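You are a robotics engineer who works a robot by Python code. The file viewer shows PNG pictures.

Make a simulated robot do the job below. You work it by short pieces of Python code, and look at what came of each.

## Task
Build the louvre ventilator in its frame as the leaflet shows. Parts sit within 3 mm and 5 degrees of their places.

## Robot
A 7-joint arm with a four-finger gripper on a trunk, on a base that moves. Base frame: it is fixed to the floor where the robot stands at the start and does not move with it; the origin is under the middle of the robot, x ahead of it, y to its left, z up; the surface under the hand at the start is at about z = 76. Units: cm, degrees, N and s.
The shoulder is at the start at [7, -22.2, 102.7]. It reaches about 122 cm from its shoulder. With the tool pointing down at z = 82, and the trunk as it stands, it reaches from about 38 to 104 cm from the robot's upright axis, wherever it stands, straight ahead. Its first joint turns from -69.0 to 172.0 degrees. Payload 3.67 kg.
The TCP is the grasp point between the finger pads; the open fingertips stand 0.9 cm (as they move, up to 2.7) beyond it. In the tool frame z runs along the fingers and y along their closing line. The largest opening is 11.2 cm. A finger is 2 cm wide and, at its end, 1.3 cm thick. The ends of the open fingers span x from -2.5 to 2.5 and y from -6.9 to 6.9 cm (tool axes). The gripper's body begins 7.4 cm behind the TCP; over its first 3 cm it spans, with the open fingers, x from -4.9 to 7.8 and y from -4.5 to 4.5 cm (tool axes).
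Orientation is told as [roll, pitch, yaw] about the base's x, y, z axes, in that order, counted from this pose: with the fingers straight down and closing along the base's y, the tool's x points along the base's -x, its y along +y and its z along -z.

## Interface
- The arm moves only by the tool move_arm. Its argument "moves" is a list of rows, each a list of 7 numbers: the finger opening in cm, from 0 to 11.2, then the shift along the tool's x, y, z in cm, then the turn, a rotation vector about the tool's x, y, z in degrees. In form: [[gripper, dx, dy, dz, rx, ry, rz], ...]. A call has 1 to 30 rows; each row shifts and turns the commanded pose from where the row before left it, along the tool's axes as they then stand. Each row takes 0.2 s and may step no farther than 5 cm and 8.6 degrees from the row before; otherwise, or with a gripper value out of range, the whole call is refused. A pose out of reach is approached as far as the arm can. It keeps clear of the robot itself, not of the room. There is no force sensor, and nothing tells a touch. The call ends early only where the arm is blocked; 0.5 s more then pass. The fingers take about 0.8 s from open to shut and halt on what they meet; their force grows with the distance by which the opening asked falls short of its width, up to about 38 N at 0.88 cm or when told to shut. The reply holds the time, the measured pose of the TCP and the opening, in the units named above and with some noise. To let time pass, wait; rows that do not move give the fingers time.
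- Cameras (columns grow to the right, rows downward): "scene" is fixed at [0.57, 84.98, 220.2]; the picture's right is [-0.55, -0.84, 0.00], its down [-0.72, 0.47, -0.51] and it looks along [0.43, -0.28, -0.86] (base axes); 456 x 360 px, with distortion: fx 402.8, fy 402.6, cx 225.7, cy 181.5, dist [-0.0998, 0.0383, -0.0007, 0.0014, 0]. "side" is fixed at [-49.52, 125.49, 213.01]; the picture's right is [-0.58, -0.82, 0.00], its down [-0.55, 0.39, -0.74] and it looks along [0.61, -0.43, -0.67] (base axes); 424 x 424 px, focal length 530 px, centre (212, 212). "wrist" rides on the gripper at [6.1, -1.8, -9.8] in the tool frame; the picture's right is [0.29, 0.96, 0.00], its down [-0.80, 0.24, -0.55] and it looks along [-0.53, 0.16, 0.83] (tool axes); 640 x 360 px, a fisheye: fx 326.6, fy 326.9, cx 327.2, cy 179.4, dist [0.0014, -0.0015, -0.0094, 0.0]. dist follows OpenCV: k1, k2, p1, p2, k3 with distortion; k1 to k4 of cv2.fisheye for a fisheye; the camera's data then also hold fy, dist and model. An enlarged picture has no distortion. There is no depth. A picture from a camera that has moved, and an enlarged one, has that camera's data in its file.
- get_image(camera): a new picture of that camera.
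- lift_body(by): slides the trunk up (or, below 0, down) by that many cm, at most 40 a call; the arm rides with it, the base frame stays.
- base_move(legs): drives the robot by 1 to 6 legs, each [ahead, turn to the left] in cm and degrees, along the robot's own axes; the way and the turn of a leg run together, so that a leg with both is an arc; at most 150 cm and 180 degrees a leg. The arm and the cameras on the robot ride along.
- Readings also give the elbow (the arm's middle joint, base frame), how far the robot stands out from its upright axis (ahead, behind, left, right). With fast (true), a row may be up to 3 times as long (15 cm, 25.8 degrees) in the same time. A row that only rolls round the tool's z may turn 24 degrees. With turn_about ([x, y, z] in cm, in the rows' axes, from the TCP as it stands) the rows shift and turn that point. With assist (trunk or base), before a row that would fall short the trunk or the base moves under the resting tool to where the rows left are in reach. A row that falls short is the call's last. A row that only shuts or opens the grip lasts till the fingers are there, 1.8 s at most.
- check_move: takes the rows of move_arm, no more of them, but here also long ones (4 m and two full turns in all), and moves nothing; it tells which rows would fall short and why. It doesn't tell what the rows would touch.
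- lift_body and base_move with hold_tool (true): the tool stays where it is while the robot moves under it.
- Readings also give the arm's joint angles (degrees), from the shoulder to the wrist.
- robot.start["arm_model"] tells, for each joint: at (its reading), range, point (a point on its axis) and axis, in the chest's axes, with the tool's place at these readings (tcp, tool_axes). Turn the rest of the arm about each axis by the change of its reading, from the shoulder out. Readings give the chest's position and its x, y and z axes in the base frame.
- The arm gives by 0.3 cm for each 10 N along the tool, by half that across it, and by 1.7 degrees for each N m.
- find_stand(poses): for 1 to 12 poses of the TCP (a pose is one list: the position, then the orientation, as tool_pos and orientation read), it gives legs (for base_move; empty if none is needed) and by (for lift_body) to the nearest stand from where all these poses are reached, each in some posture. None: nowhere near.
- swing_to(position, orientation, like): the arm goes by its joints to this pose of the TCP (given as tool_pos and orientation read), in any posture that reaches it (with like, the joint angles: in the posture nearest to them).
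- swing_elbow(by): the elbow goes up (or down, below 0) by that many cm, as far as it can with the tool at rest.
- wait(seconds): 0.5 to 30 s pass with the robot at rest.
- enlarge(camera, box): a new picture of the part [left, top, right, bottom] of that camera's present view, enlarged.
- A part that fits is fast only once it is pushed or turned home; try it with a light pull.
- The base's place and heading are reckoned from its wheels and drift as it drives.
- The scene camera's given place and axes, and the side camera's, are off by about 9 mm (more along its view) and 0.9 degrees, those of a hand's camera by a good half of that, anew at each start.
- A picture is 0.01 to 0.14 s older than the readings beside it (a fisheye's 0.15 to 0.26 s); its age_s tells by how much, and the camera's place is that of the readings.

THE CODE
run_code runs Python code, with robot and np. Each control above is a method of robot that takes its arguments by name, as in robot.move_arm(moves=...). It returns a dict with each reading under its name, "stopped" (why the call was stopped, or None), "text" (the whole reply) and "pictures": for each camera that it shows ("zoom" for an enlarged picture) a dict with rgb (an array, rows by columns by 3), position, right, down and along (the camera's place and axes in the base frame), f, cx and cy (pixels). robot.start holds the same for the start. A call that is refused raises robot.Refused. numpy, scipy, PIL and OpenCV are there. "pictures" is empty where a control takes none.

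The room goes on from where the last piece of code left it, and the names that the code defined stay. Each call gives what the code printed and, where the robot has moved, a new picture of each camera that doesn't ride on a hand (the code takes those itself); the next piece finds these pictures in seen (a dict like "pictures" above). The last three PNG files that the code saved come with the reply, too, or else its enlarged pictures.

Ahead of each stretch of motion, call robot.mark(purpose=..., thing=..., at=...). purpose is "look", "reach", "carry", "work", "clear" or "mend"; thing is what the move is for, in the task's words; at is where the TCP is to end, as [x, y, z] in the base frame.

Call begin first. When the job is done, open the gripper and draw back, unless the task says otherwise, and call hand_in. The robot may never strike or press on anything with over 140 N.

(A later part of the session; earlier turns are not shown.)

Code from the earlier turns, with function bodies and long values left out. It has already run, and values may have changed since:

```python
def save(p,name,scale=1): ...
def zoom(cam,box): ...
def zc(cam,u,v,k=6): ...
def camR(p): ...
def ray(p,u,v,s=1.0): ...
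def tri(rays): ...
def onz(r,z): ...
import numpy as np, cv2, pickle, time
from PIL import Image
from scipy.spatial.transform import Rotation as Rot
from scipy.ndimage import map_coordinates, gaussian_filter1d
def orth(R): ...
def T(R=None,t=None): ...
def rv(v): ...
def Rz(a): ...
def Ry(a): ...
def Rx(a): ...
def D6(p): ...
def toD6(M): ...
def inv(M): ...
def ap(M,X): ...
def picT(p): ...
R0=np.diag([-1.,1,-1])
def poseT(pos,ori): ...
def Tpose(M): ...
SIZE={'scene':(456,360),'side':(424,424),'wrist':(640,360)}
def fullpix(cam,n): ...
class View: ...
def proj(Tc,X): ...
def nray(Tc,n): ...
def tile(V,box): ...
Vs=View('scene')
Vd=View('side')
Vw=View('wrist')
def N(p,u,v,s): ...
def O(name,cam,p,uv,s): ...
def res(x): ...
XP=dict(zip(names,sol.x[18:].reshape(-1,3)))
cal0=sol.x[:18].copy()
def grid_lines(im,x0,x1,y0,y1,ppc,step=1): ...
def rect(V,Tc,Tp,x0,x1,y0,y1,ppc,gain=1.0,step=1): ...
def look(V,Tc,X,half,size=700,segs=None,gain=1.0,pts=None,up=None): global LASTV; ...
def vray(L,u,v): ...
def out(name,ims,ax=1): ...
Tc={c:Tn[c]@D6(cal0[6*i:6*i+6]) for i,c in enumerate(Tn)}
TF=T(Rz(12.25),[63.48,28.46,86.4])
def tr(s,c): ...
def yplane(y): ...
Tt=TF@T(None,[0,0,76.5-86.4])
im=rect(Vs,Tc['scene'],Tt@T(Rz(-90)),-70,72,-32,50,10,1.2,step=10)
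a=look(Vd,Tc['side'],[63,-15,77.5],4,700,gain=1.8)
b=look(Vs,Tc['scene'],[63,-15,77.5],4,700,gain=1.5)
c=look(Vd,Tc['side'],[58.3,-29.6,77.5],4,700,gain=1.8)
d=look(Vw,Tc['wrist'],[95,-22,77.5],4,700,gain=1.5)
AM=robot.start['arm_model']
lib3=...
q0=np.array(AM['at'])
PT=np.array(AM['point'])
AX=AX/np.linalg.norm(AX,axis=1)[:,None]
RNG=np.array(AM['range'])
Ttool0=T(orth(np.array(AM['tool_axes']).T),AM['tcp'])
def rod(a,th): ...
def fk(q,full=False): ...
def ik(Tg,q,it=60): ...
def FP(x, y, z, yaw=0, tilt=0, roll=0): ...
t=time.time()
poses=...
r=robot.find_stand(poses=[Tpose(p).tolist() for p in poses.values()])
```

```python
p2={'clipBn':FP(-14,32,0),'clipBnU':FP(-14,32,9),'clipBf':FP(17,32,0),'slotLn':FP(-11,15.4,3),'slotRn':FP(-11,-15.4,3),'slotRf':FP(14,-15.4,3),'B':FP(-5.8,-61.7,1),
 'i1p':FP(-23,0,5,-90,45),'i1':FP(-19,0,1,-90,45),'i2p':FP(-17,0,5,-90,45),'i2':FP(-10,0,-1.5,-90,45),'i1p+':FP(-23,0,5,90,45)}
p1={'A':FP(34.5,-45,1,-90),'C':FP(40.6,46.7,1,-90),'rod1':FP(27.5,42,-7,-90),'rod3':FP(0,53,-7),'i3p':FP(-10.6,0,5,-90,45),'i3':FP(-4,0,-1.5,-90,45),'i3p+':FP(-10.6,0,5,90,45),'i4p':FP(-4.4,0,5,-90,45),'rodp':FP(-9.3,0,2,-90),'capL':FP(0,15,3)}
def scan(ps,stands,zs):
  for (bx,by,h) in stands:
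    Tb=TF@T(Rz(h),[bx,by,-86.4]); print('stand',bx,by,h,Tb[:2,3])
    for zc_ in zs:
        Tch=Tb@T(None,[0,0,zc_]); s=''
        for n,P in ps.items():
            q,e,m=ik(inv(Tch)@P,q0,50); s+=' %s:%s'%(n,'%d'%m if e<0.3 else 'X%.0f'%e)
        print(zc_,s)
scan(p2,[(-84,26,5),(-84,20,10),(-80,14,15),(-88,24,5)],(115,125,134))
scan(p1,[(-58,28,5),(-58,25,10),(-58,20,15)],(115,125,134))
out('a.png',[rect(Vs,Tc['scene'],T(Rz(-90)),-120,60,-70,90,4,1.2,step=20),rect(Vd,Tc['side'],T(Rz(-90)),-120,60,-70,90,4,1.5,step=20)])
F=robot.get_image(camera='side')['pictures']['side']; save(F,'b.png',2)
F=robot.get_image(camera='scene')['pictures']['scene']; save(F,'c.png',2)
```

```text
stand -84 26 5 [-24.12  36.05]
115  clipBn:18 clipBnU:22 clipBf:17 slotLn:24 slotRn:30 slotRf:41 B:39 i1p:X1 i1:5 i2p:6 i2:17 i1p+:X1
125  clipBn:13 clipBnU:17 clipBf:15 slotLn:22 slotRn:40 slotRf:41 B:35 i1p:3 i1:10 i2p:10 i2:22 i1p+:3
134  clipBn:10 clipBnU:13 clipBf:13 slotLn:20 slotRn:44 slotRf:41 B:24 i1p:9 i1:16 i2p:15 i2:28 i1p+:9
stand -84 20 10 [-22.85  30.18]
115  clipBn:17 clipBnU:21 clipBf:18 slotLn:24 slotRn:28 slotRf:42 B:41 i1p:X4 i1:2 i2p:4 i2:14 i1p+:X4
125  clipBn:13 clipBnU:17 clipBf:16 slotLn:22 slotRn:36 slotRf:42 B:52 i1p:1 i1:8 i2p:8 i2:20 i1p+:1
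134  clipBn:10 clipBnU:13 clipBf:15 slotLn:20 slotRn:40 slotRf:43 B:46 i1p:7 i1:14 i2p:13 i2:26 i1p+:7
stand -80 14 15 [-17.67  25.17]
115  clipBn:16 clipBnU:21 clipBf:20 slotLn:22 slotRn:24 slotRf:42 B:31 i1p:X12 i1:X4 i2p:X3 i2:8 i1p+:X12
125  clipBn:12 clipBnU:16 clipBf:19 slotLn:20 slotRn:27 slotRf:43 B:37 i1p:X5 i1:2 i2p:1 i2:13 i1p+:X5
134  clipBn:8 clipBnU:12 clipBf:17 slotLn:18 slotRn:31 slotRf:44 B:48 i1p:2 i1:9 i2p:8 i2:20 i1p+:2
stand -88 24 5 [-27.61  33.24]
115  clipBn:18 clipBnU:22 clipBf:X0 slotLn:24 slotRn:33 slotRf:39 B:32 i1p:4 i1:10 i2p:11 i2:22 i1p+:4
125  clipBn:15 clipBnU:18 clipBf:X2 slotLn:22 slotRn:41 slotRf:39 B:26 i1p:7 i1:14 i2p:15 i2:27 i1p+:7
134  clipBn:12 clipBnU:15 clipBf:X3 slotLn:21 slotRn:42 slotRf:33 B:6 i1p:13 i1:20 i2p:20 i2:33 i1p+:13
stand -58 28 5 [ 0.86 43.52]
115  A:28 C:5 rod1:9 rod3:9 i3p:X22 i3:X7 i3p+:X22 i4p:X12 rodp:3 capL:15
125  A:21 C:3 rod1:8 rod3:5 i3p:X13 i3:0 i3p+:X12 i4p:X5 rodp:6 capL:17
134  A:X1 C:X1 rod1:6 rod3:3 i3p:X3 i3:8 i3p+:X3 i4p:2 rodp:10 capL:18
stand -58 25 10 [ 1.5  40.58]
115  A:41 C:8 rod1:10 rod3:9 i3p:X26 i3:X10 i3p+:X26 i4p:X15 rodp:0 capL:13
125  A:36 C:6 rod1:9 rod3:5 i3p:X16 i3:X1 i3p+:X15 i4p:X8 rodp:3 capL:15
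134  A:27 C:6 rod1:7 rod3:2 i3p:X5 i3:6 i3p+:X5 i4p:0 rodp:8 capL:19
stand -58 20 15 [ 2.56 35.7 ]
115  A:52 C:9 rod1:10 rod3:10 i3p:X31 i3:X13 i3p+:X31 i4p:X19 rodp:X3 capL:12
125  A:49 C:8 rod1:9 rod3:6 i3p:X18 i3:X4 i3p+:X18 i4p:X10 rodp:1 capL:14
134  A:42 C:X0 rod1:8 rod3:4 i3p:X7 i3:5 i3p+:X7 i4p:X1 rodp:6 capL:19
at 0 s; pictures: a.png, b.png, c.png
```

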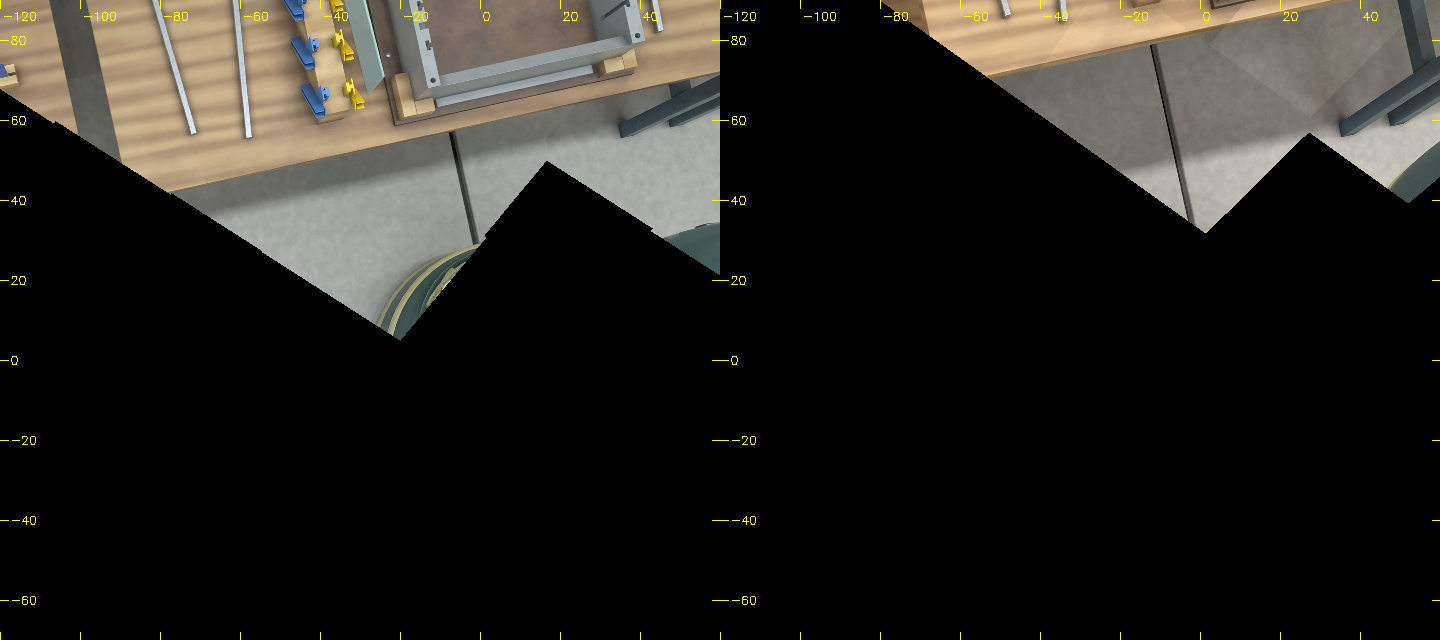

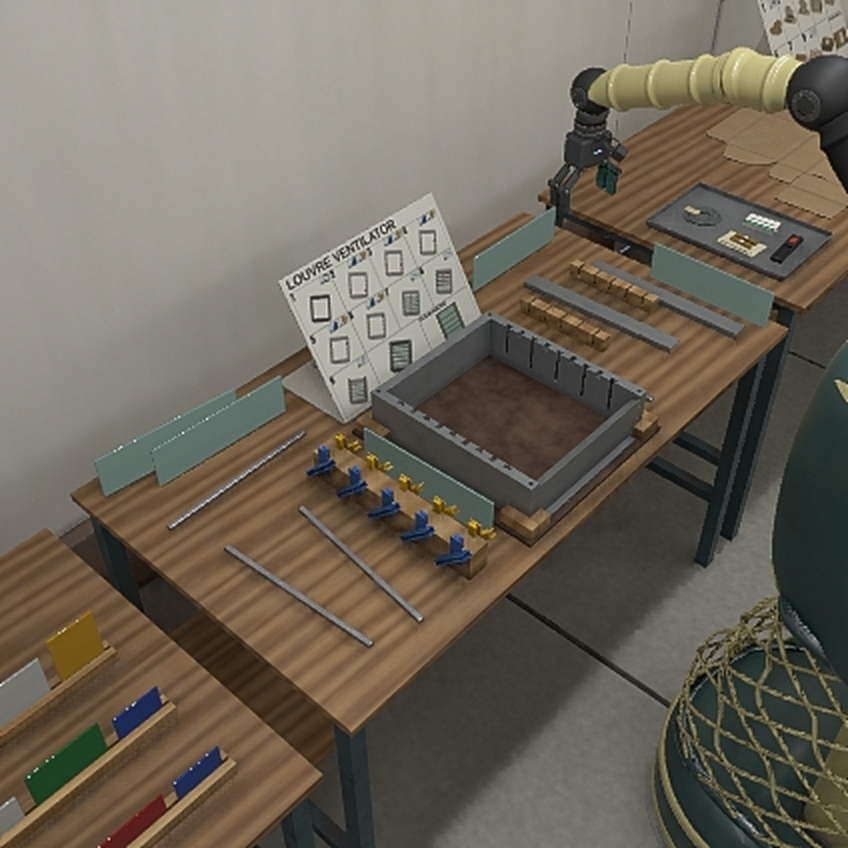

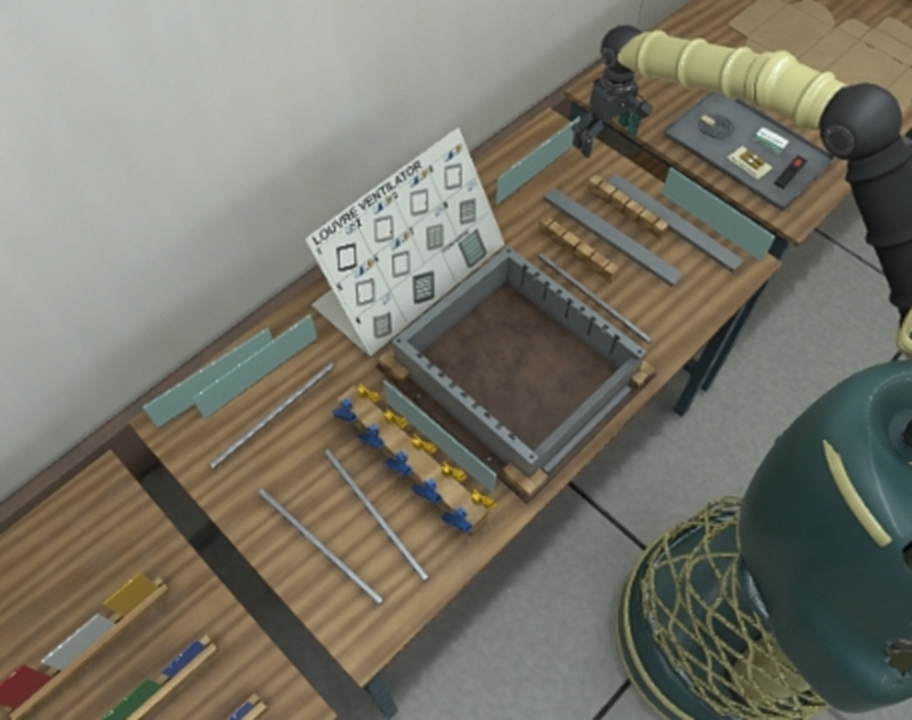

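```python
pa={'clipBn':FP(-14,32,0),'clipBf':FP(17,32,0),'slotLn':FP(-11,15.4,3),'E':FP(-1,23,1),'A':FP(34.5,-45,1,-90),'B':FP(-5.8,-61.7,1),
 'i1p':FP(-23,0,5,-90,45),'i1p+':FP(-23,0,5,90,45),'i2p':FP(-17,0,5,-90,45),'i3p':FP(-10.6,0,5,-90,45)}
scan(pa,[(-77,-14,25),(-72,-14,20),(-76,-8,25),(-72,-5,15),(-80,-14,32)],(110,122,134))
pb={'D':FP(36.2,34,1,-90),'C':FP(40.6,42,1,-90),'A':FP(34.5,-41,1,-90),'rod1':FP(27.5,42,-7,-90),'rod3':FP(0,53,-7),'i3p':FP(-10.6,-4.5,5,-90,45),'i4p':FP(-4.4,-4.5,5,-90,45),'i5p':FP(1.8,4,5,-90,45),'rodp':FP(-9.3,0,2,-90),'capL':FP(0,15,3),'cap2':FP(1,-56,-7)}
scan(pb,[(-60,42,0),(-60,36,0),(-58,38,-8),(-60,32,3),(-62,38,5)],(122,130,137))
Tb=TF@T(Rz(3),[-60,32,-86.4]);print(ik(inv(Tb@T(None,[0,0,130]))@pb['i3p'],q0))
```

```text
stand -77 -14 25 [-8.8  -1.56]
110  clipBn:16 clipBf:6 slotLn:20 E:19 A:36 B:19 i1p:0 i1p+:0 i2p:5 i3p:11
122  clipBn:13 clipBf:X1 slotLn:15 E:17 A:32 B:25 i1p:4 i1p+:4 i2p:8 i3p:14
134  clipBn:10 clipBf:X3 slotLn:11 E:15 A:16 B:36 i1p:11 i1p+:11 i2p:15 i3p:20
stand -72 -14 20 [-3.91 -0.5 ]
110  clipBn:13 clipBf:7 slotLn:18 E:17 A:40 B:18 i1p:X0 i1p+:X0 i2p:3 i3p:9
122  clipBn:11 clipBf:5 slotLn:12 E:15 A:41 B:25 i1p:3 i1p+:3 i2p:7 i3p:12
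134  clipBn:9 clipBf:X2 slotLn:7 E:12 A:38 B:35 i1p:10 i1p+:10 i2p:14 i3p:18
stand -76 -8 25 [-9.09  4.52]
110  clipBn:17 clipBf:16 slotLn:21 E:21 A:36 B:20 i1p:X7 i1p+:X7 i2p:X1 i3p:5
122  clipBn:13 clipBf:15 slotLn:16 E:18 A:32 B:23 i1p:X2 i1p+:X2 i2p:2 i3p:8
134  clipBn:9 clipBf:13 slotLn:12 E:15 A:15 B:33 i1p:5 i1p+:5 i2p:10 i3p:15
stand -72 -5 15 [-5.82  8.3 ]
110  clipBn:14 clipBf:11 slotLn:19 E:18 A:39 B:20 i1p:X8 i1p+:X8 i2p:X2 i3p:4
122  clipBn:11 clipBf:10 slotLn:11 E:15 A:35 B:27 i1p:X3 i1p+:X4 i2p:1 i3p:7
134  clipBn:8 clipBf:7 slotLn:5 E:11 A:22 B:39 i1p:4 i1p+:4 i2p:9 i3p:14
stand -80 -14 32 [-11.73  -2.2 ]
110  clipBn:18 clipBf:12 slotLn:22 E:22 A:29 B:20 i1p:X1 i1p+:X1 i2p:4 i3p:10
122  clipBn:15 clipBf:X1 slotLn:19 E:20 A:25 B:22 i1p:2 i1p+:2 i2p:7 i3p:13
134  clipBn:12 clipBf:X3 slotLn:16 E:18 A:X1 B:31 i1p:10 i1p+:10 i2p:14 i3p:20
stand -60 42 0 [-4.07 56.77]
122  D:15 C:10 A:X7 rod1:11 rod3:3 i3p:1 i4p:7 i5p:8 rodp:14 capL:21 cap2:42
130  D:14 C:9 A:X8 rod1:10 rod3:0 i3p:6 i4p:11 i5p:12 rodp:17 capL:23 cap2:33
137  D:13 C:8 A:X9 rod1:9 rod3:X3 i3p:11 i4p:16 i5p:17 rodp:21 capL:27 cap2:19
stand -60 36 0 [-2.79 50.91]
122  D:12 C:7 A:X4 rod1:9 rod3:5 i3p:X4 i4p:3 i5p:6 rodp:11 capL:20 cap2:53
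130  D:11 C:5 A:X5 rod1:8 rod3:2 i3p:2 i4p:7 i5p:10 rodp:15 capL:22 cap2:50
137  D:10 C:X1 A:X6 rod1:7 rod3:0 i3p:7 i4p:12 i5p:15 rodp:19 capL:21 cap2:43
stand -58 38 -8 [-1.26 53.29]
122  D:9 C:1 A:X5 rod1:7 rod3:6 i3p:X1 i4p:5 i5p:8 rodp:13 capL:19 cap2:52
130  D:8 C:X1 A:X6 rod1:6 rod3:4 i3p:3 i4p:9 i5p:12 rodp:16 capL:17 cap2:45
137  D:7 C:X2 A:X8 rod1:4 rod3:1 i3p:9 i4p:14 i5p:17 rodp:20 capL:16 cap2:36
stand -60 32 3 [-1.94 47.  ]
122  D:12 C:7 A:X1 rod1:9 rod3:6 i3p:X8 i4p:0 i5p:4 rodp:9 capL:19 cap2:46
130  D:12 C:6 A:X2 rod1:8 rod3:3 i3p:X1 i4p:4 i5p:8 rodp:12 capL:21 cap2:59
137  D:11 C:X1 A:X4 rod1:7 rod3:1 i3p:5 i4p:10 i5p:13 rodp:16 capL:21 cap2:53
stand -62 38 5 [-5.17 52.44]
122  D:16 C:11 A:X5 rod1:12 rod3:5 i3p:X1 i4p:4 i5p:7 rodp:12 capL:20 cap2:50
130  D:15 C:11 A:X6 rod1:11 rod3:2 i3p:3 i4p:9 i5p:11 rodp:16 capL:23 cap2:44
137  D:14 C:X1 A:X8 rod1:10 rod3:0 i3p:9 i4p:14 i5p:16 rodp:20 capL:27 cap2:34
(array([133.76,  59.62, -10.71, 144.  , -12.61,  57.88,  39.77]), np.float64(0.948242334680921), np.float64(0.0))
at 0 s; pictures: none, as the robot has not moved
```

```python
def relrow(A,B,g): 
    return [g]+toD6(inv(A)@B).tolist()
Tcur=poseT([89.17,-9.57,101.88],[0,0,0])
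def test(stand,zc_,seq):
    Tb=TF@T(Rz(stand[2]),[stand[0],stand[1],-86.4+zc_-102.7])
    A=Tcur;rows=[]
    for P in seq:
        B=inv(Tb)@P;rows.append(relrow(A,B,3));A=B
    try: print(stand,zc_,robot.check_move(moves=rows)['text'])
    except robot.Refused as e: print('refused',e)
for st in [(-68,-14.3,22),(-72,-14.5,22),(-75,-15,24)]:
    test(st,116,[FP(0,10,12),FP(-14,32,0),FP(-11,-15.4,3),FP(17,32,8),FP(17,32,0),FP(14,15.4,3),FP(14,-15.4,3)])
    test(st,132,[FP(-1,23,12),FP(-1,23,1),FP(-1,23,14),FP(-18,0,14,-90,45),FP(-23,0,5,-90,45),FP(-19,0,1,-90,45),FP(-20,0,14,-90,45),FP(34.5,-45,12,-90),FP(34.5,-45,1,-90)])
    test(st,132,[FP(-1,23,12),FP(-1,23,1),FP(-1,23,14),FP(-18,0,14,90,45),FP(-23,0,5,90,45),FP(-19,0,1,90,45)])
S=zc('side',172,150); C=zc('scene',258,182,2.6)
print(ap(inv(TF),tri([nray(Tc['side'],(np.array([139.5,138.3])-212)/530),nray(Tc['scene'],cv2.undistortPoints(np.array([[[153.5,119.]]]),np.array([[402.8,0,225.7],[0,402.6,181.5],[0,0,1]]),np.array([-0.0998,0.0383,-0.0007,0.0014,0]))[0,0])])[0]))
Image.new('RGB',(8,8)).save('a.png')
```

```text
(-68, -14.3, 22) 116 every row is in reach
(-68, -14.3, 22) 132 would fall short: row 4, 5, 6, 7, 8 (row 4: joint 6, 7 at its end (1 is at the shoulder); short by 5.6 cm and 19.0 degrees; another posture of the arm reaches the last pose; with assist the robot looks for a place from which the rows are in reach)
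(-68, -14.3, 22) 132 every row is in reach
(-72, -14.5, 22) 116 every row is in reach
(-72, -14.5, 22) 132 would fall short: row 4, 5, 6, 7, 8 (row 4: joint 5, 6, 7 at its end (1 is at the shoulder); short by 3.7 cm and 13.0 degrees; another posture of the arm reaches the last pose; with assist the robot looks for a place from which the rows are in reach)
(-72, -14.5, 22) 132 every row is in reach
(-75, -15, 24) 116 every row is in reach
(-75, -15, 24) 132 would fall short: row 4, 5, 6, 7, 8 (row 4: joint 5, 6, 7 at its end (1 is at the shoulder); short by 2.6 cm and 9.0 degrees; another posture of the arm reaches the last pose; with assist the robot looks for a place from which the rows are in reach)
(-75, -15, 24) 132 every row is in reach
[37.57 19.87 18.18]
at 0 s; pictures: scene, side, a.png
```

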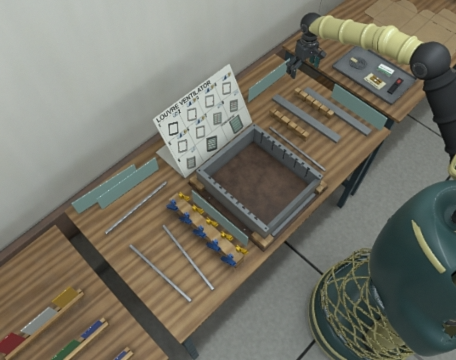

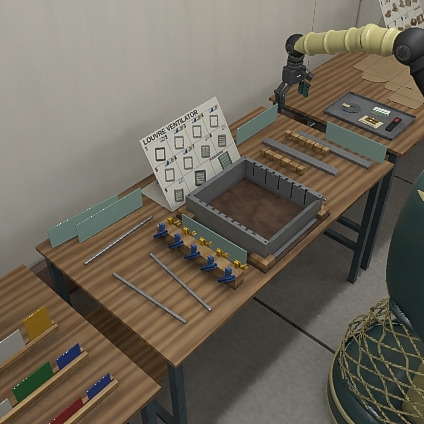

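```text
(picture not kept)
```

```python
lib4=r'''
def box(x0,x1,y0,y1,z0,z1,M=None):
    c=np.array([x0+x1,y0+y1,z0+z1])/2; h=np.abs(np.array([x1-x0,y1-y0,z1-z0]))/2
    B=T(None,c); return (B if M is None else M@B,h)
def box_edges(b,which='xyz'):
    B,h=b; E=[]
    for k,a in enumerate('xyz'):
        if a not in which: continue
        i,j=[m for m in range(3) if m!=k]
        for si in(-1,1):
            for sj in(-1,1):
                p=np.zeros(3);p[i]=si*h[i];p[j]=sj*h[j];q=p.copy();p[k]=-h[k];q[k]=h[k];E.append(ap(B,[p,q]))
    return E
def poly(pts,closed=True):
    pts=np.array(pts,float);n=len(pts)
    return [pts[[i,(i+1)%n]] for i in range(n if closed else n-1)]
def occluded(o,X,boxes,eps=0.06,shr=0.015):
    d=X-o;L=np.linalg.norm(d,axis=1);d=d/L[:,None];oc=np.zeros(len(X),bool)
    for B,h in boxes:
        oo=(o-B[:3,3])@B[:3,:3];dd=d@B[:3,:3];dd=np.where(np.abs(dd)<1e-9,1e-9,dd);hh=h-shr
        t1=(-hh-oo)/dd;t2=(hh-oo)/dd
        a=np.minimum(t1,t2).max(1);b=np.maximum(t1,t2).min(1)
        oc|=(a<b)&(b>0.3)&(a<L-eps)
    return oc
def measure(V,Tc,E,boxes,rad=4,spacing=10,maxn=14,thr=2.0,endm=3,radcm=None,al=3):
    """E: N x 2 x 3 world edges -> edge index, normalised points, f"""
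    E=np.asarray(E);Ti=inv(Tc);Ec=ap(Ti,E);idx=[];XS=[];TN=[]
    fm=np.median([t['f'] for t in V.tiles])
    for i,(a,b) in enumerate(Ec):
        if max(a[2],b[2])<1.5: continue
        L=np.linalg.norm(b-a); dist=np.linalg.norm((a+b)/2); sn=np.linalg.norm(np.cross((b-a)/L,(a+b)/2/dist))
        Lp=L*sn/dist*fm
        if Lp<2*endm+1: continue
        k=int(np.clip((Lp-2*endm)/spacing,1,maxn)); m=min(0.5,(endm+al)/Lp)
        ts=np.array([0.5]) if k==1 else m+(1-2*m)*(np.arange(k)+.5)/k
        for t in ts: idx.append(i);XS.append(E[i,0]+t*(E[i,1]-E[i,0]))
    if not idx: return np.zeros(0,int),np.zeros((0,2)),np.zeros(0)
    idx=np.array(idx);XS=np.array(XS);Xc=ap(Ti,XS)
    ok=(Xc[:,2]>1.5)&~occluded(Tc[:3,3],XS,boxes)
    idx=idx[ok];Xc=Xc[ok];n=Xc[:,:2]/Xc[:,2:]
    l=np.cross(Ec[idx,0],Ec[idx,1]);nn=l[:,:2]/np.linalg.norm(l[:,:2],axis=1)[:,None];tt=np.c_[-nn[:,1],nn[:,0]]
    ti=V.pick(n,rad+al+4) if len(n) else np.zeros(0,int);oi=[];op=[];of=[]
    for i in np.unique(ti):
        if i<0: continue
        k=np.where(ti==i)[0];f=V.tiles[i]['f']
        s=np.arange(-rad-3,rad+3.01,0.5);a=np.linspace(-al,al,5)
        g=n[k,None,None,:]+(nn[k,None,None,:]*s[None,:,None,None]+tt[k,None,None,:]*a[None,None,:,None])/f
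        pr=V.sample(i,g).mean(2)
        gr=np.linalg.norm(gaussian_filter1d(pr,1.6,axis=1,order=1),axis=2)*2/np.sqrt(3)
        for j,G in zip(k,gr):
            pk=np.where((G[1:-1]>G[:-2])&(G[1:-1]>=G[2:])&(np.abs(s[1:-1])<=rad))[0]+1
            if not len(pk): continue
            sc=G[pk]*np.exp(-0.5*(s[pk]/(0.6*rad))**2);p=pk[np.argmax(sc)]
            if G[p]<thr: continue
            o=s[p]+0.25*(G[p-1]-G[p+1])/(G[p-1]-2*G[p]+G[p+1])
            oi.append(idx[j]);op.append(n[j]+nn[j]*o/f);of.append(f)
    return np.array(oi,int),np.array(op).reshape(-1,2),np.array(of)
def eres(Tc,E,m):
    Ec=ap(inv(Tc),E);l=np.cross(Ec[:,0],Ec[:,1]);l=l/np.linalg.norm(l[:,:2],axis=1)[:,None]
    l=l[m[0]];return (np.sum(l[:,:2]*m[1],1)+l[:,2])*m[2]
def fit(P,free,scene,pairs,rads=(6,3,2),prior=None,extra=None,verbose=True,fs=0.5,**kw):
    """P: dict; free: {name: sigma or array}; scene(P)->(cams{name:(V,Tc)},objs{name:(E,boxes)}); pairs: (view,obj[,sigma_px])"""
    P={k:np.array(v,float) for k,v in P.items()};P0=dict(P) if prior is None else {**P,**prior}
    keys=list(free);sig={k:np.broadcast_to(np.array(free[k],float),P[k].shape).ravel() for k in keys}
    act={k:sig[k]>0 for k in keys}
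    def pack(Q): return np.concatenate([np.array(Q[k],float).ravel()[act[k]] for k in keys])
    def unpack(x):
        Q=dict(P);i=0
        for k in keys:
            v=P[k].ravel().copy();m=act[k].sum();v[act[k]]=x[i:i+m];i+=m;Q[k]=v.reshape(P[k].shape)
        return Q
    sg=np.concatenate([sig[k][act[k]] for k in keys]);xp=pack(P0);x=pack(P)
    for rad in rads:
        cams,objs=scene(unpack(x));M=[]
        for pr in pairs:
            v,o=pr[:2];bx=[b for k,ob in objs.items() if ('@' not in k or v in k.split('@')[1].split(',')) for b in ob[1]]
            M.append(measure(cams[v][0],cams[v][1],objs[o][0],bx,rad,**kw))
        def parts(x):
            cams,objs=scene(unpack(x))
            return [eres(cams[pr[0]][1],np.asarray(objs[pr[1]][0]),m) if len(m[0]) else np.zeros(0) for pr,m in zip(pairs,M)]
        sp=np.concatenate([np.full(len(m[0]),pr[2] if len(pr)>2 else 0.5) for pr,m in zip(pairs,M)])
        def raw(x):
            r=np.concatenate(parts(x))/sp
            e=extra(unpack(x)) if extra else np.zeros(0)
            return np.r_[r,(x-xp)/sg,e]
        ne=len(sp)
        for it in range(4):
            r=raw(x)
            if it%2==0: J=np.array([(raw(x+1e-4*np.eye(len(x))[i])-r)/1e-4 for i in range(len(x))]).T
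            for sub in range(4):
                w=np.ones(len(r));c=max(1.5*fs/0.5,rad*0.4);w[:ne]=1/(1+(r[:ne]/c)**2)
                H=J.T@(J*w[:,None]);dx=-np.linalg.solve(H,J.T@(w*r));x=x+dx;r=r+J@dx
    Q=unpack(x);sd=np.sqrt(np.diag(np.linalg.inv(H)));R=parts(x)
    i=0;SD={}
    for k in keys:
        m=act[k].sum();SD[k]=sd[i:i+m];i+=m
    if verbose:
        print(' '.join('%s/%s:%d:%.2f'%(pr[0],pr[1].split('@')[0],len(r),np.median(np.abs(r)) if len(r) else 0) for pr,r in zip(pairs,R)))
        with np.printoptions(precision=3,suppress=True):
            for k in keys: print('  ',k,Q[k],'+-',SD[k])
    global LASTM
    LASTM=(pairs,M,R,SD)
    return Q
def vis_segs(Tc,E,boxes,col=(255,0,0),step=0.25):
    S=[];A=[];B=[]
    for a,b in np.asarray(E):
        k=int(np.clip(np.linalg.norm(b-a)/step,2,60));t=np.linspace(0,1,k+1)[:,None];p=a+t*(b-a);A.append(p[:-1]);B.append(p[1:])
    A=np.concatenate(A);B=np.concatenate(B);m=(A+B)/2
    ok=~occluded(Tc[:3,3],m,boxes)&(ap(inv(Tc),m)[:,2]>1)
    return [(a,b,col) for a,b in zip(A[ok],B[ok])]
def place(M,EB): return (ap(M,np.array(EB[0])) if len(EB[0]) else np.zeros((0,2,3)),[(M@B,h) for B,h in EB[1]])
def PL(p): return T(Rz(p[3]),p[:3])
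def frame_model(d):
    L,Wi,Wo,pitch,hw,nw,y1,y2,gw,gd=d
    E=[];B=[]
    for s in(-1,1):
        pts=[(-L,Wi)]
        for i in range(5):
            c=(i-2)*pitch
            pts+=[(c-nw,Wi),(c-nw,Wi+y1),(c-hw,Wi+y1),(c-hw,Wi+y2),(c+hw,Wi+y2),(c+hw,Wi+y1),(c+nw,Wi+y1),(c+nw,Wi)]
            if i<4: c+=pitch/2;pts+=[(c-gw,Wi),(c-gw,Wi+gd),(c+gw,Wi+gd),(c+gw,Wi)]
        pts+=[(L-2,Wi)]
        E+=poly([(x,s*y,0) for x,y in pts],False)
        E+=poly([(-L,s*Wi,0),(-L,s*Wo,0),(L,s*Wo,0),(L,0,0)],False)
        E+=[np.array([(L-2,0,0),(L-2,s*Wi,0)]),np.array([(-L,s*Wo,0),(-L,s*Wo,-6)]),np.array([(L,s*Wo,0),(L,s*Wo,-6)])]
        B.append(box(-L,L,s*Wi,s*Wo,-9.1,0))
    B+=[box(L-2,L,-Wi,Wi,-9.1,0),box(-L,-L+2,-Wi,Wi,-9.1,-2),box(-L,-L+0.6,-Wi,Wi,-9.1,-1)]
    return E,B
def cliptop(d,s):
    hx,hy,nx,py0,py1,px=d
    return poly([(x,s*y,0) for x,y in [(-hx,hy),(hx,hy),(hx,-hy),(nx,-hy),(nx,-py0),(px,-py0),(px,-py1),(-px,-py1),(-px,-py0),(-nx,-py0),(-nx,-hy),(-hx,-hy)]])
'''
open('lib4.py','w').write(lib4); exec(lib4)
def mid(a,b,z):
    c=(XP[a]+XP[b])/2; d=XP[b]-XP[a]; return np.array([c[0],c[1],z,np.degrees(np.arctan2(d[1],d[0]))])
P=dict(cs=cal0[:6],cd=cal0[6:12],cw=cal0[12:18],F=[63.48,28.46,86.4,12.25],fd=[18.75,14.97,16.97,6.19,.74,.34,.32,.89,.53,1.3],
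  zt=76.5,rodd=[32.,.8],capd=[37.5,3.85,1.2],
  r1=mid('r1_l','r1_r',0)[[0,1,3]],r2=mid('r2_n','r2_f',0)[[0,1,3]],r3=mid('r3_n','r3_f',0)[[0,1,3]],r4=mid('r4_n','r4_f',0)[[0,1,3]],
  c1=mid('c1_nr','c1_fr',0)[[0,1,3]],c2=mid('c2_nr','c2_fr',0)[[0,1,3]],tab=[-24.,47.3,-64.9,64.6],rk=[-18.3,18.3,27.75,32.05,-3.75])
for k in('c1','c2'): P[k]=P[k]+np.r_[(Rz(P[k][2])@[0,1.92,0])[:2],0]
def base_objs(P):
    TF=PL(P['F']);o={'F':place(TF,frame_model(P['fd']))}
    L,a=P['rodd']
    for k in('r1','r2','r3','r4'):
        b=box(-L/2,L/2,-a/2,a/2,0,a);o[k]=place(T(Rz(P[k][2]),[P[k][0],P[k][1],P['zt']]),(poly([(-L/2,-a/2,a),(L/2,-a/2,a),(L/2,a/2,a),(-L/2,a/2,a)]),[b]))
    L,w,h=P['capd']
    for k in('c1','c2'):
        o[k]=place(T(Rz(P[k][2]),[P[k][0],P[k][1],P['zt']]),(poly([(-L/2,-w/2,h),(L/2,-w/2,h),(L/2,w/2,h),(-L/2,w/2,h)]),[box(-L/2,L/2,-w/2,w/2,0,h)]))
    x0,x1,y0,y1=P['tab'];z=P['zt']-P['F'][2]
    o['tab']=place(TF,([np.array(e) for e in [[(x0,y0,z),(x1,y0,z)],[(x0,y0,z),(x0,y1,z)],[(x1,y0,z),(x1,-35,z)],[(x1,25,z),(x1,y1,z)]]],[]))
    x0,x1,y0,y1,z=P['rk']
    o['rk']=place(TF,(poly([(x0,y0,z),(x1,y0,z),(x1,y1,z),(x0,y1,z)]),[box(x0,x1,y0,y1,-9.9,z),box(0,22,-35,-32.5,-9.9,-6.5),box(0,22,-52,-49.5,-9.9,-6.5)]))
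    return o
def scene0(P):
    return {'s':(Vs,Vs.Tn@D6(P['cs'])),'d':(Vd,Vd.Tn@D6(P['cd'])),'w':(Vw,Vw.Tn@D6(P['cw']))},base_objs(P)
pairs=[(v,o,0.5 if o=='F' else 1.0) for v in 'sdw' for o in('F','c1','c2','rk') if not(v=='w' and o=='rk')]
t=time.time()
P1=fit(P,dict(cs=[.5,.5,.8,.5,.5,.5],cd=[.5,.5,.8,.5,.5,.5],cw=.3,F=2,fd=.1,capd=.2,c1=1,c2=1,rk=.3),scene0,pairs,prior=dict(cs=np.zeros(6),cd=np.zeros(6),cw=np.zeros(6)))
print(time.time()-t)
cams,objs=scene0(P1);bx=[b for o in objs.values() for b in o[1]];E=np.concatenate([o[0] for o in objs.values()])
out('a.png',look(*cams['d'],[62,40,82],32,1400,vis_segs(cams['d'][1],E,bx),1.3))
```

```text
s/F:197:0.06 s/c1:34:0.08 s/c2:27:0.11 s/rk:34:0.25 d/F:206:0.07 d/c1:34:0.07 d/c2:25:0.05 d/rk:29:0.13 w/F:126:0.07 w/c1:25:0.12 w/c2:20:0.13
   cs [ 0.429 -0.63  -1.539 -0.193 -0.308 -0.304] +- [0.271 0.222 0.289 0.03  0.075 0.117]
   cd [-0.268  0.308  0.826  0.103 -0.294  0.542] +- [0.361 0.201 0.345 0.02  0.096 0.092]
   cw [ 0.105 -0.113  0.141 -0.117  0.285  0.295] +- [0.238 0.224 0.195 0.035 0.098 0.114]
   F [63.516 28.507 86.305 12.238] +- [0.226 0.23  0.157 0.131]
   fd [18.745 14.957 16.967  6.183  0.739  0.343  0.322  0.893  0.532  1.296] +- [0.026 0.022 0.025 0.009 0.005 0.006 0.009 0.006 0.003 0.007]
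   capd [37.488  3.819  1.218] +- [0.057 0.011 0.159]
   c1 [ 80.976 -10.713  14.002] +- [0.247 0.244 0.139]
   c2 [ 76.493 -25.626  12.275] +- [0.26  0.247 0.153]
   rk [-18.46   18.462  27.759  32.119  -4.071] +- [0.038 0.048 0.048 0.053 0.05 ]
1.2189207077026367
at 0 s; pictures: a.png
```

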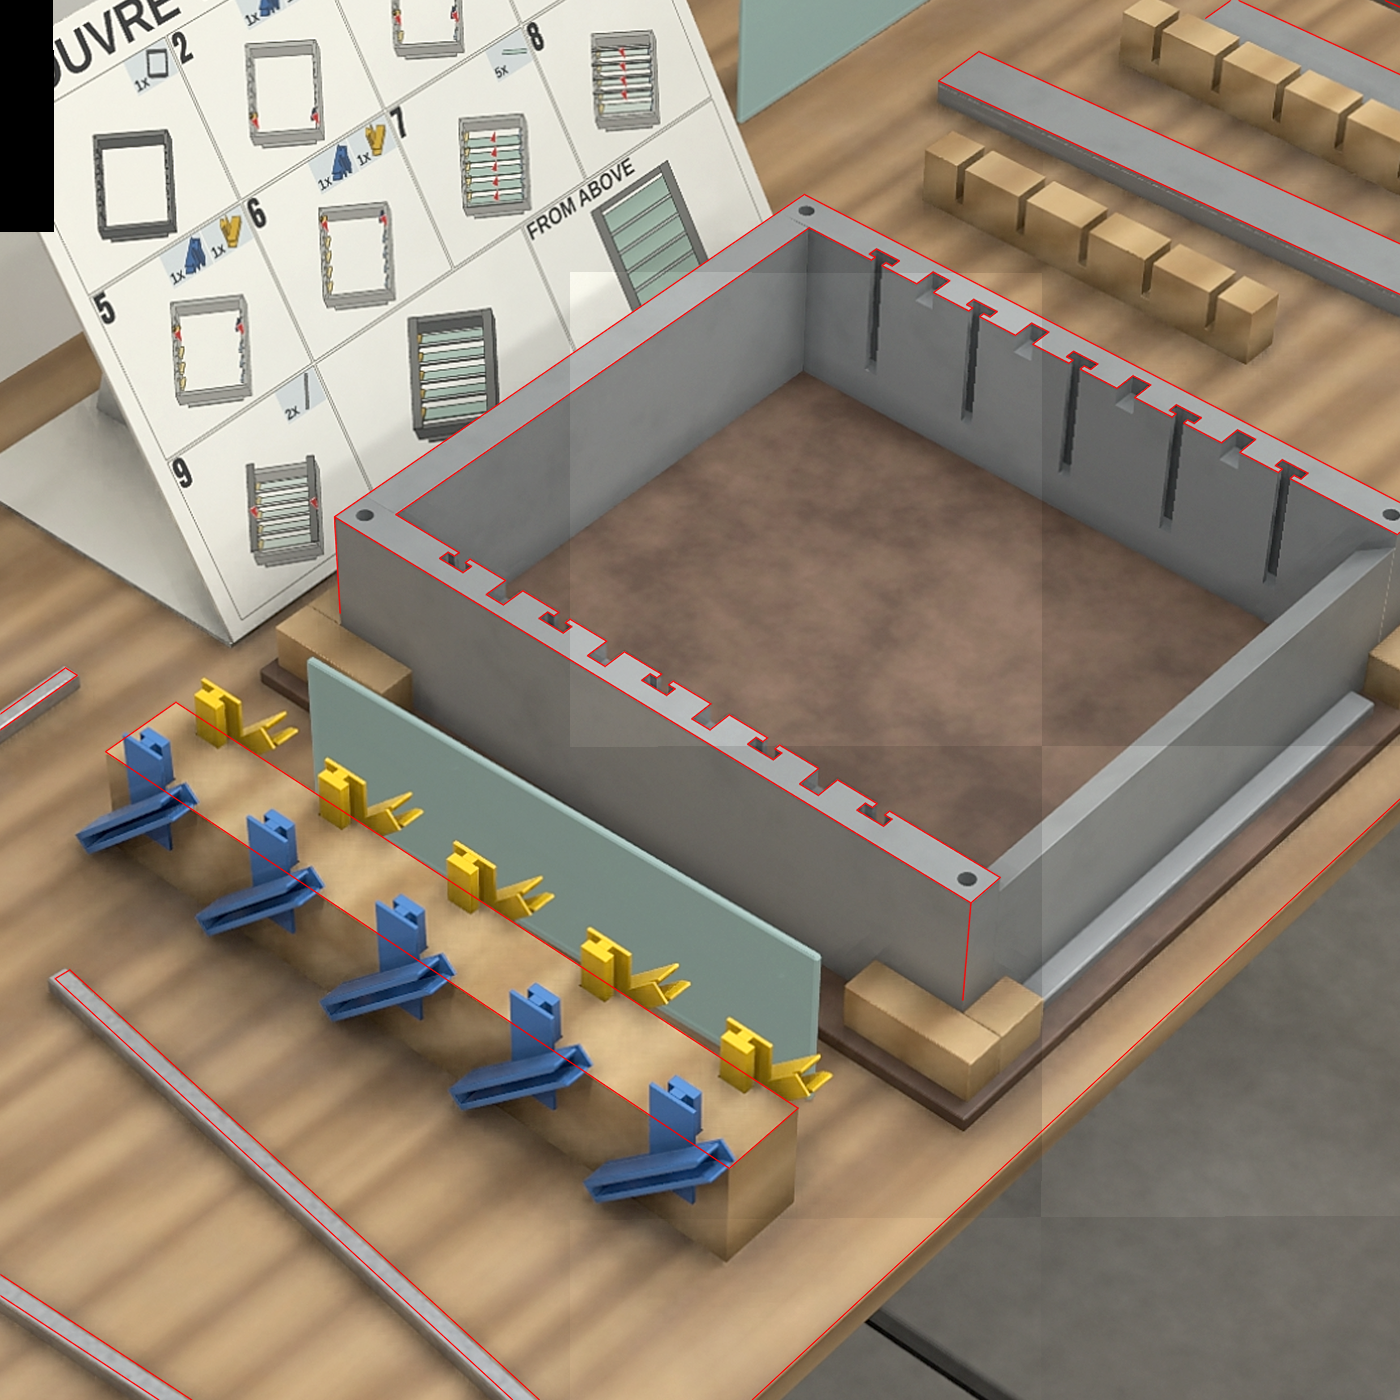

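```python
P=P1
robot.mark(purpose='reach',thing='first yellow clip',at=[77,37,102])
r=robot.base_move(legs=[[-4,34]]); print(r['text']); print(r['pictures'].keys())
w=robot.get_image(camera='wrist')['pictures']['wrist']; save(w,'a.png',2)
print(picT(w), inv(poseT(r['tool_pos'],r['orientation']))@picT(w))
```

```text
t: 2.3
tool_pos: [75.43, 41.35, 101.95]
orientation: [-0.1, 0.0, 34.4]
gripper_width: 11.21
joint angles: [138.7, -7.5, 3.9, 70.7, 3.3, -67.5, 6.6]
elbow: [40.5, 11.03, 138.91]
trunk travel left (down, up): [-47.5, 36.5]
robot x, y, heading: [-3.66, -1.08, 34.4]
stands out: [94.5, 28.0, 30.0, 30.0]
chest position: [-3.6, -1.12, 102.69]
chest axes: [[0.8255, 0.5645, -0.0001], [-0.5645, 0.8255, -0.0001], [0.0, 0.0002, 1.0]]
dict_keys([])
[[ -0.78   0.52   0.35  71.23]
 [  0.63   0.65   0.43  36.4 ]
 [  0.     0.55  -0.83 111.62]
 [  0.     0.     0.     1.  ]] [[ 0.29 -0.8  -0.53  6.26]
 [ 0.96  0.24  0.16 -1.73]
 [-0.   -0.55  0.83 -9.67]
 [ 0.    0.    0.    1.  ]]
at 2 s; pictures: scene, side, a.png
```

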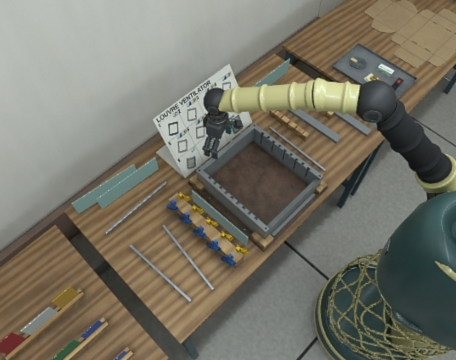

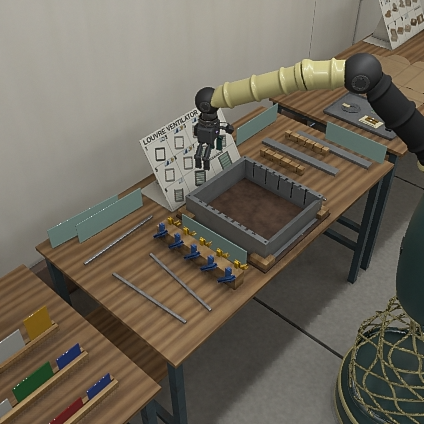

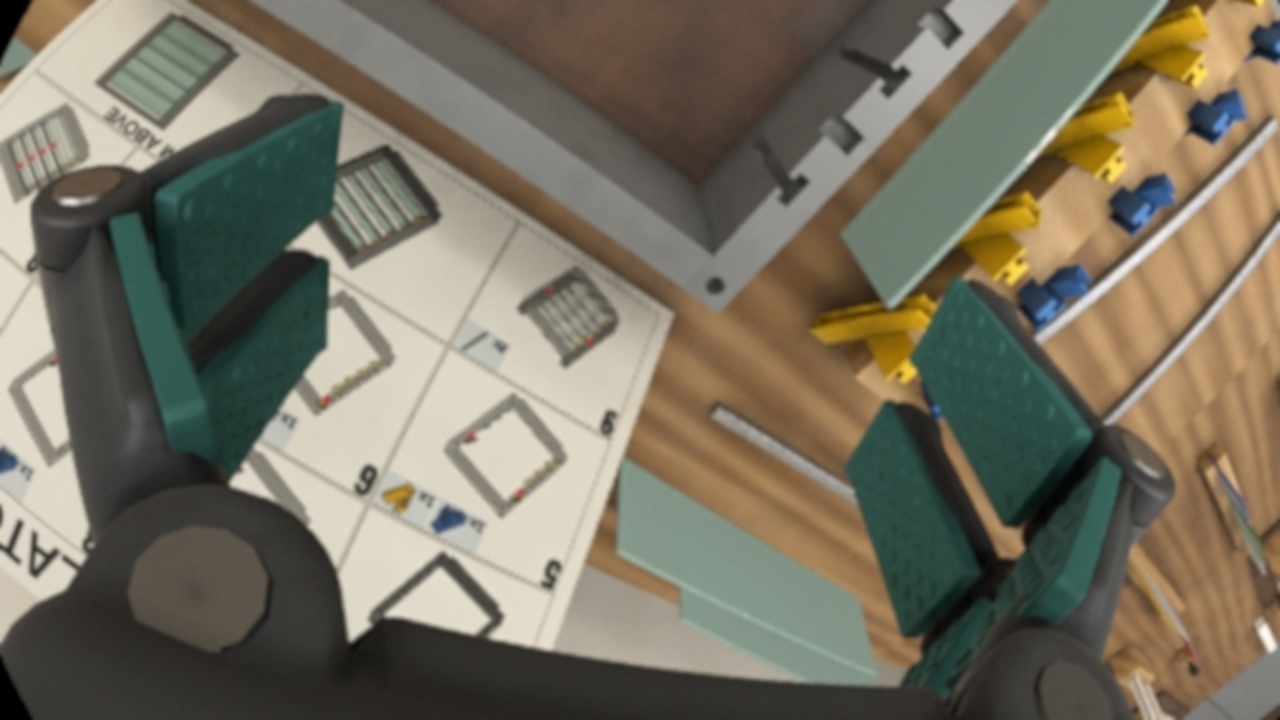

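```python
def wrist_all(xs=range(20,560,85),ys=range(0,260,80)):
    V=View('wrist')
    for y in ys:
        for x in xs: tile(V,[x,y,x+105,y+105])
    return V
def at(cam,Tcam,Xs,V=None,k=6):
    """take tiles centred on the world points Xs"""
    V=V or View(cam);W,H=SIZE[cam];w,h=(105,105) if cam=='wrist' else (W/k,H/k)
    for X in np.atleast_2d(Xs):
        u,v=fullpix(cam,proj(Tcam,X))
        l=float(np.clip(u-w/2,0,W-w));t=float(np.clip(v-h/2,0,H-h))
        tile(V,[l,t,l+w,t+h])
    return V
Vw1=wrist_all()
cams,objs=scene0(P);Ts=cams['s'][1];Td=cams['d'][1]
Xg=np.array([75.4,41.3,105])
Vs1=at('scene',Ts,[Xg]);Vd1=at('side',Td,[Xg])
Tw1=Vw1.Tn@D6(P['cw']);TF=PL(P['F'])
bx=[b for o in objs.values() for b in o[1]];E=np.concatenate([o[0] for o in objs.values()])
out('a.png',look(Vw1,Tw1,ap(TF,[12,22,-2]),12,1200,vis_segs(Tw1,E,bx),1.3))
out('b.png',[np.hstack([look(Vw1,Tw1,ap(TF,X),5,600,up=[0.5,0.1,0.8]) for X in ([26.5,13,-4.5],[31,15,5])]),np.hstack([look(Vw1,Tw1,ap(TF,X),5,600,up=[0.5,0.1,0.8]) for X in ([26.5,0,-4.5],[26.5,-13,-4.5])])],0)
out('c.png',look(Vw1,Tw1,ap(TF,[15,27,-4]),5,1000,None,1.3,up=[0,0,1]))
```

```text
at 2 s; pictures: a.png, b.png, c.png
```

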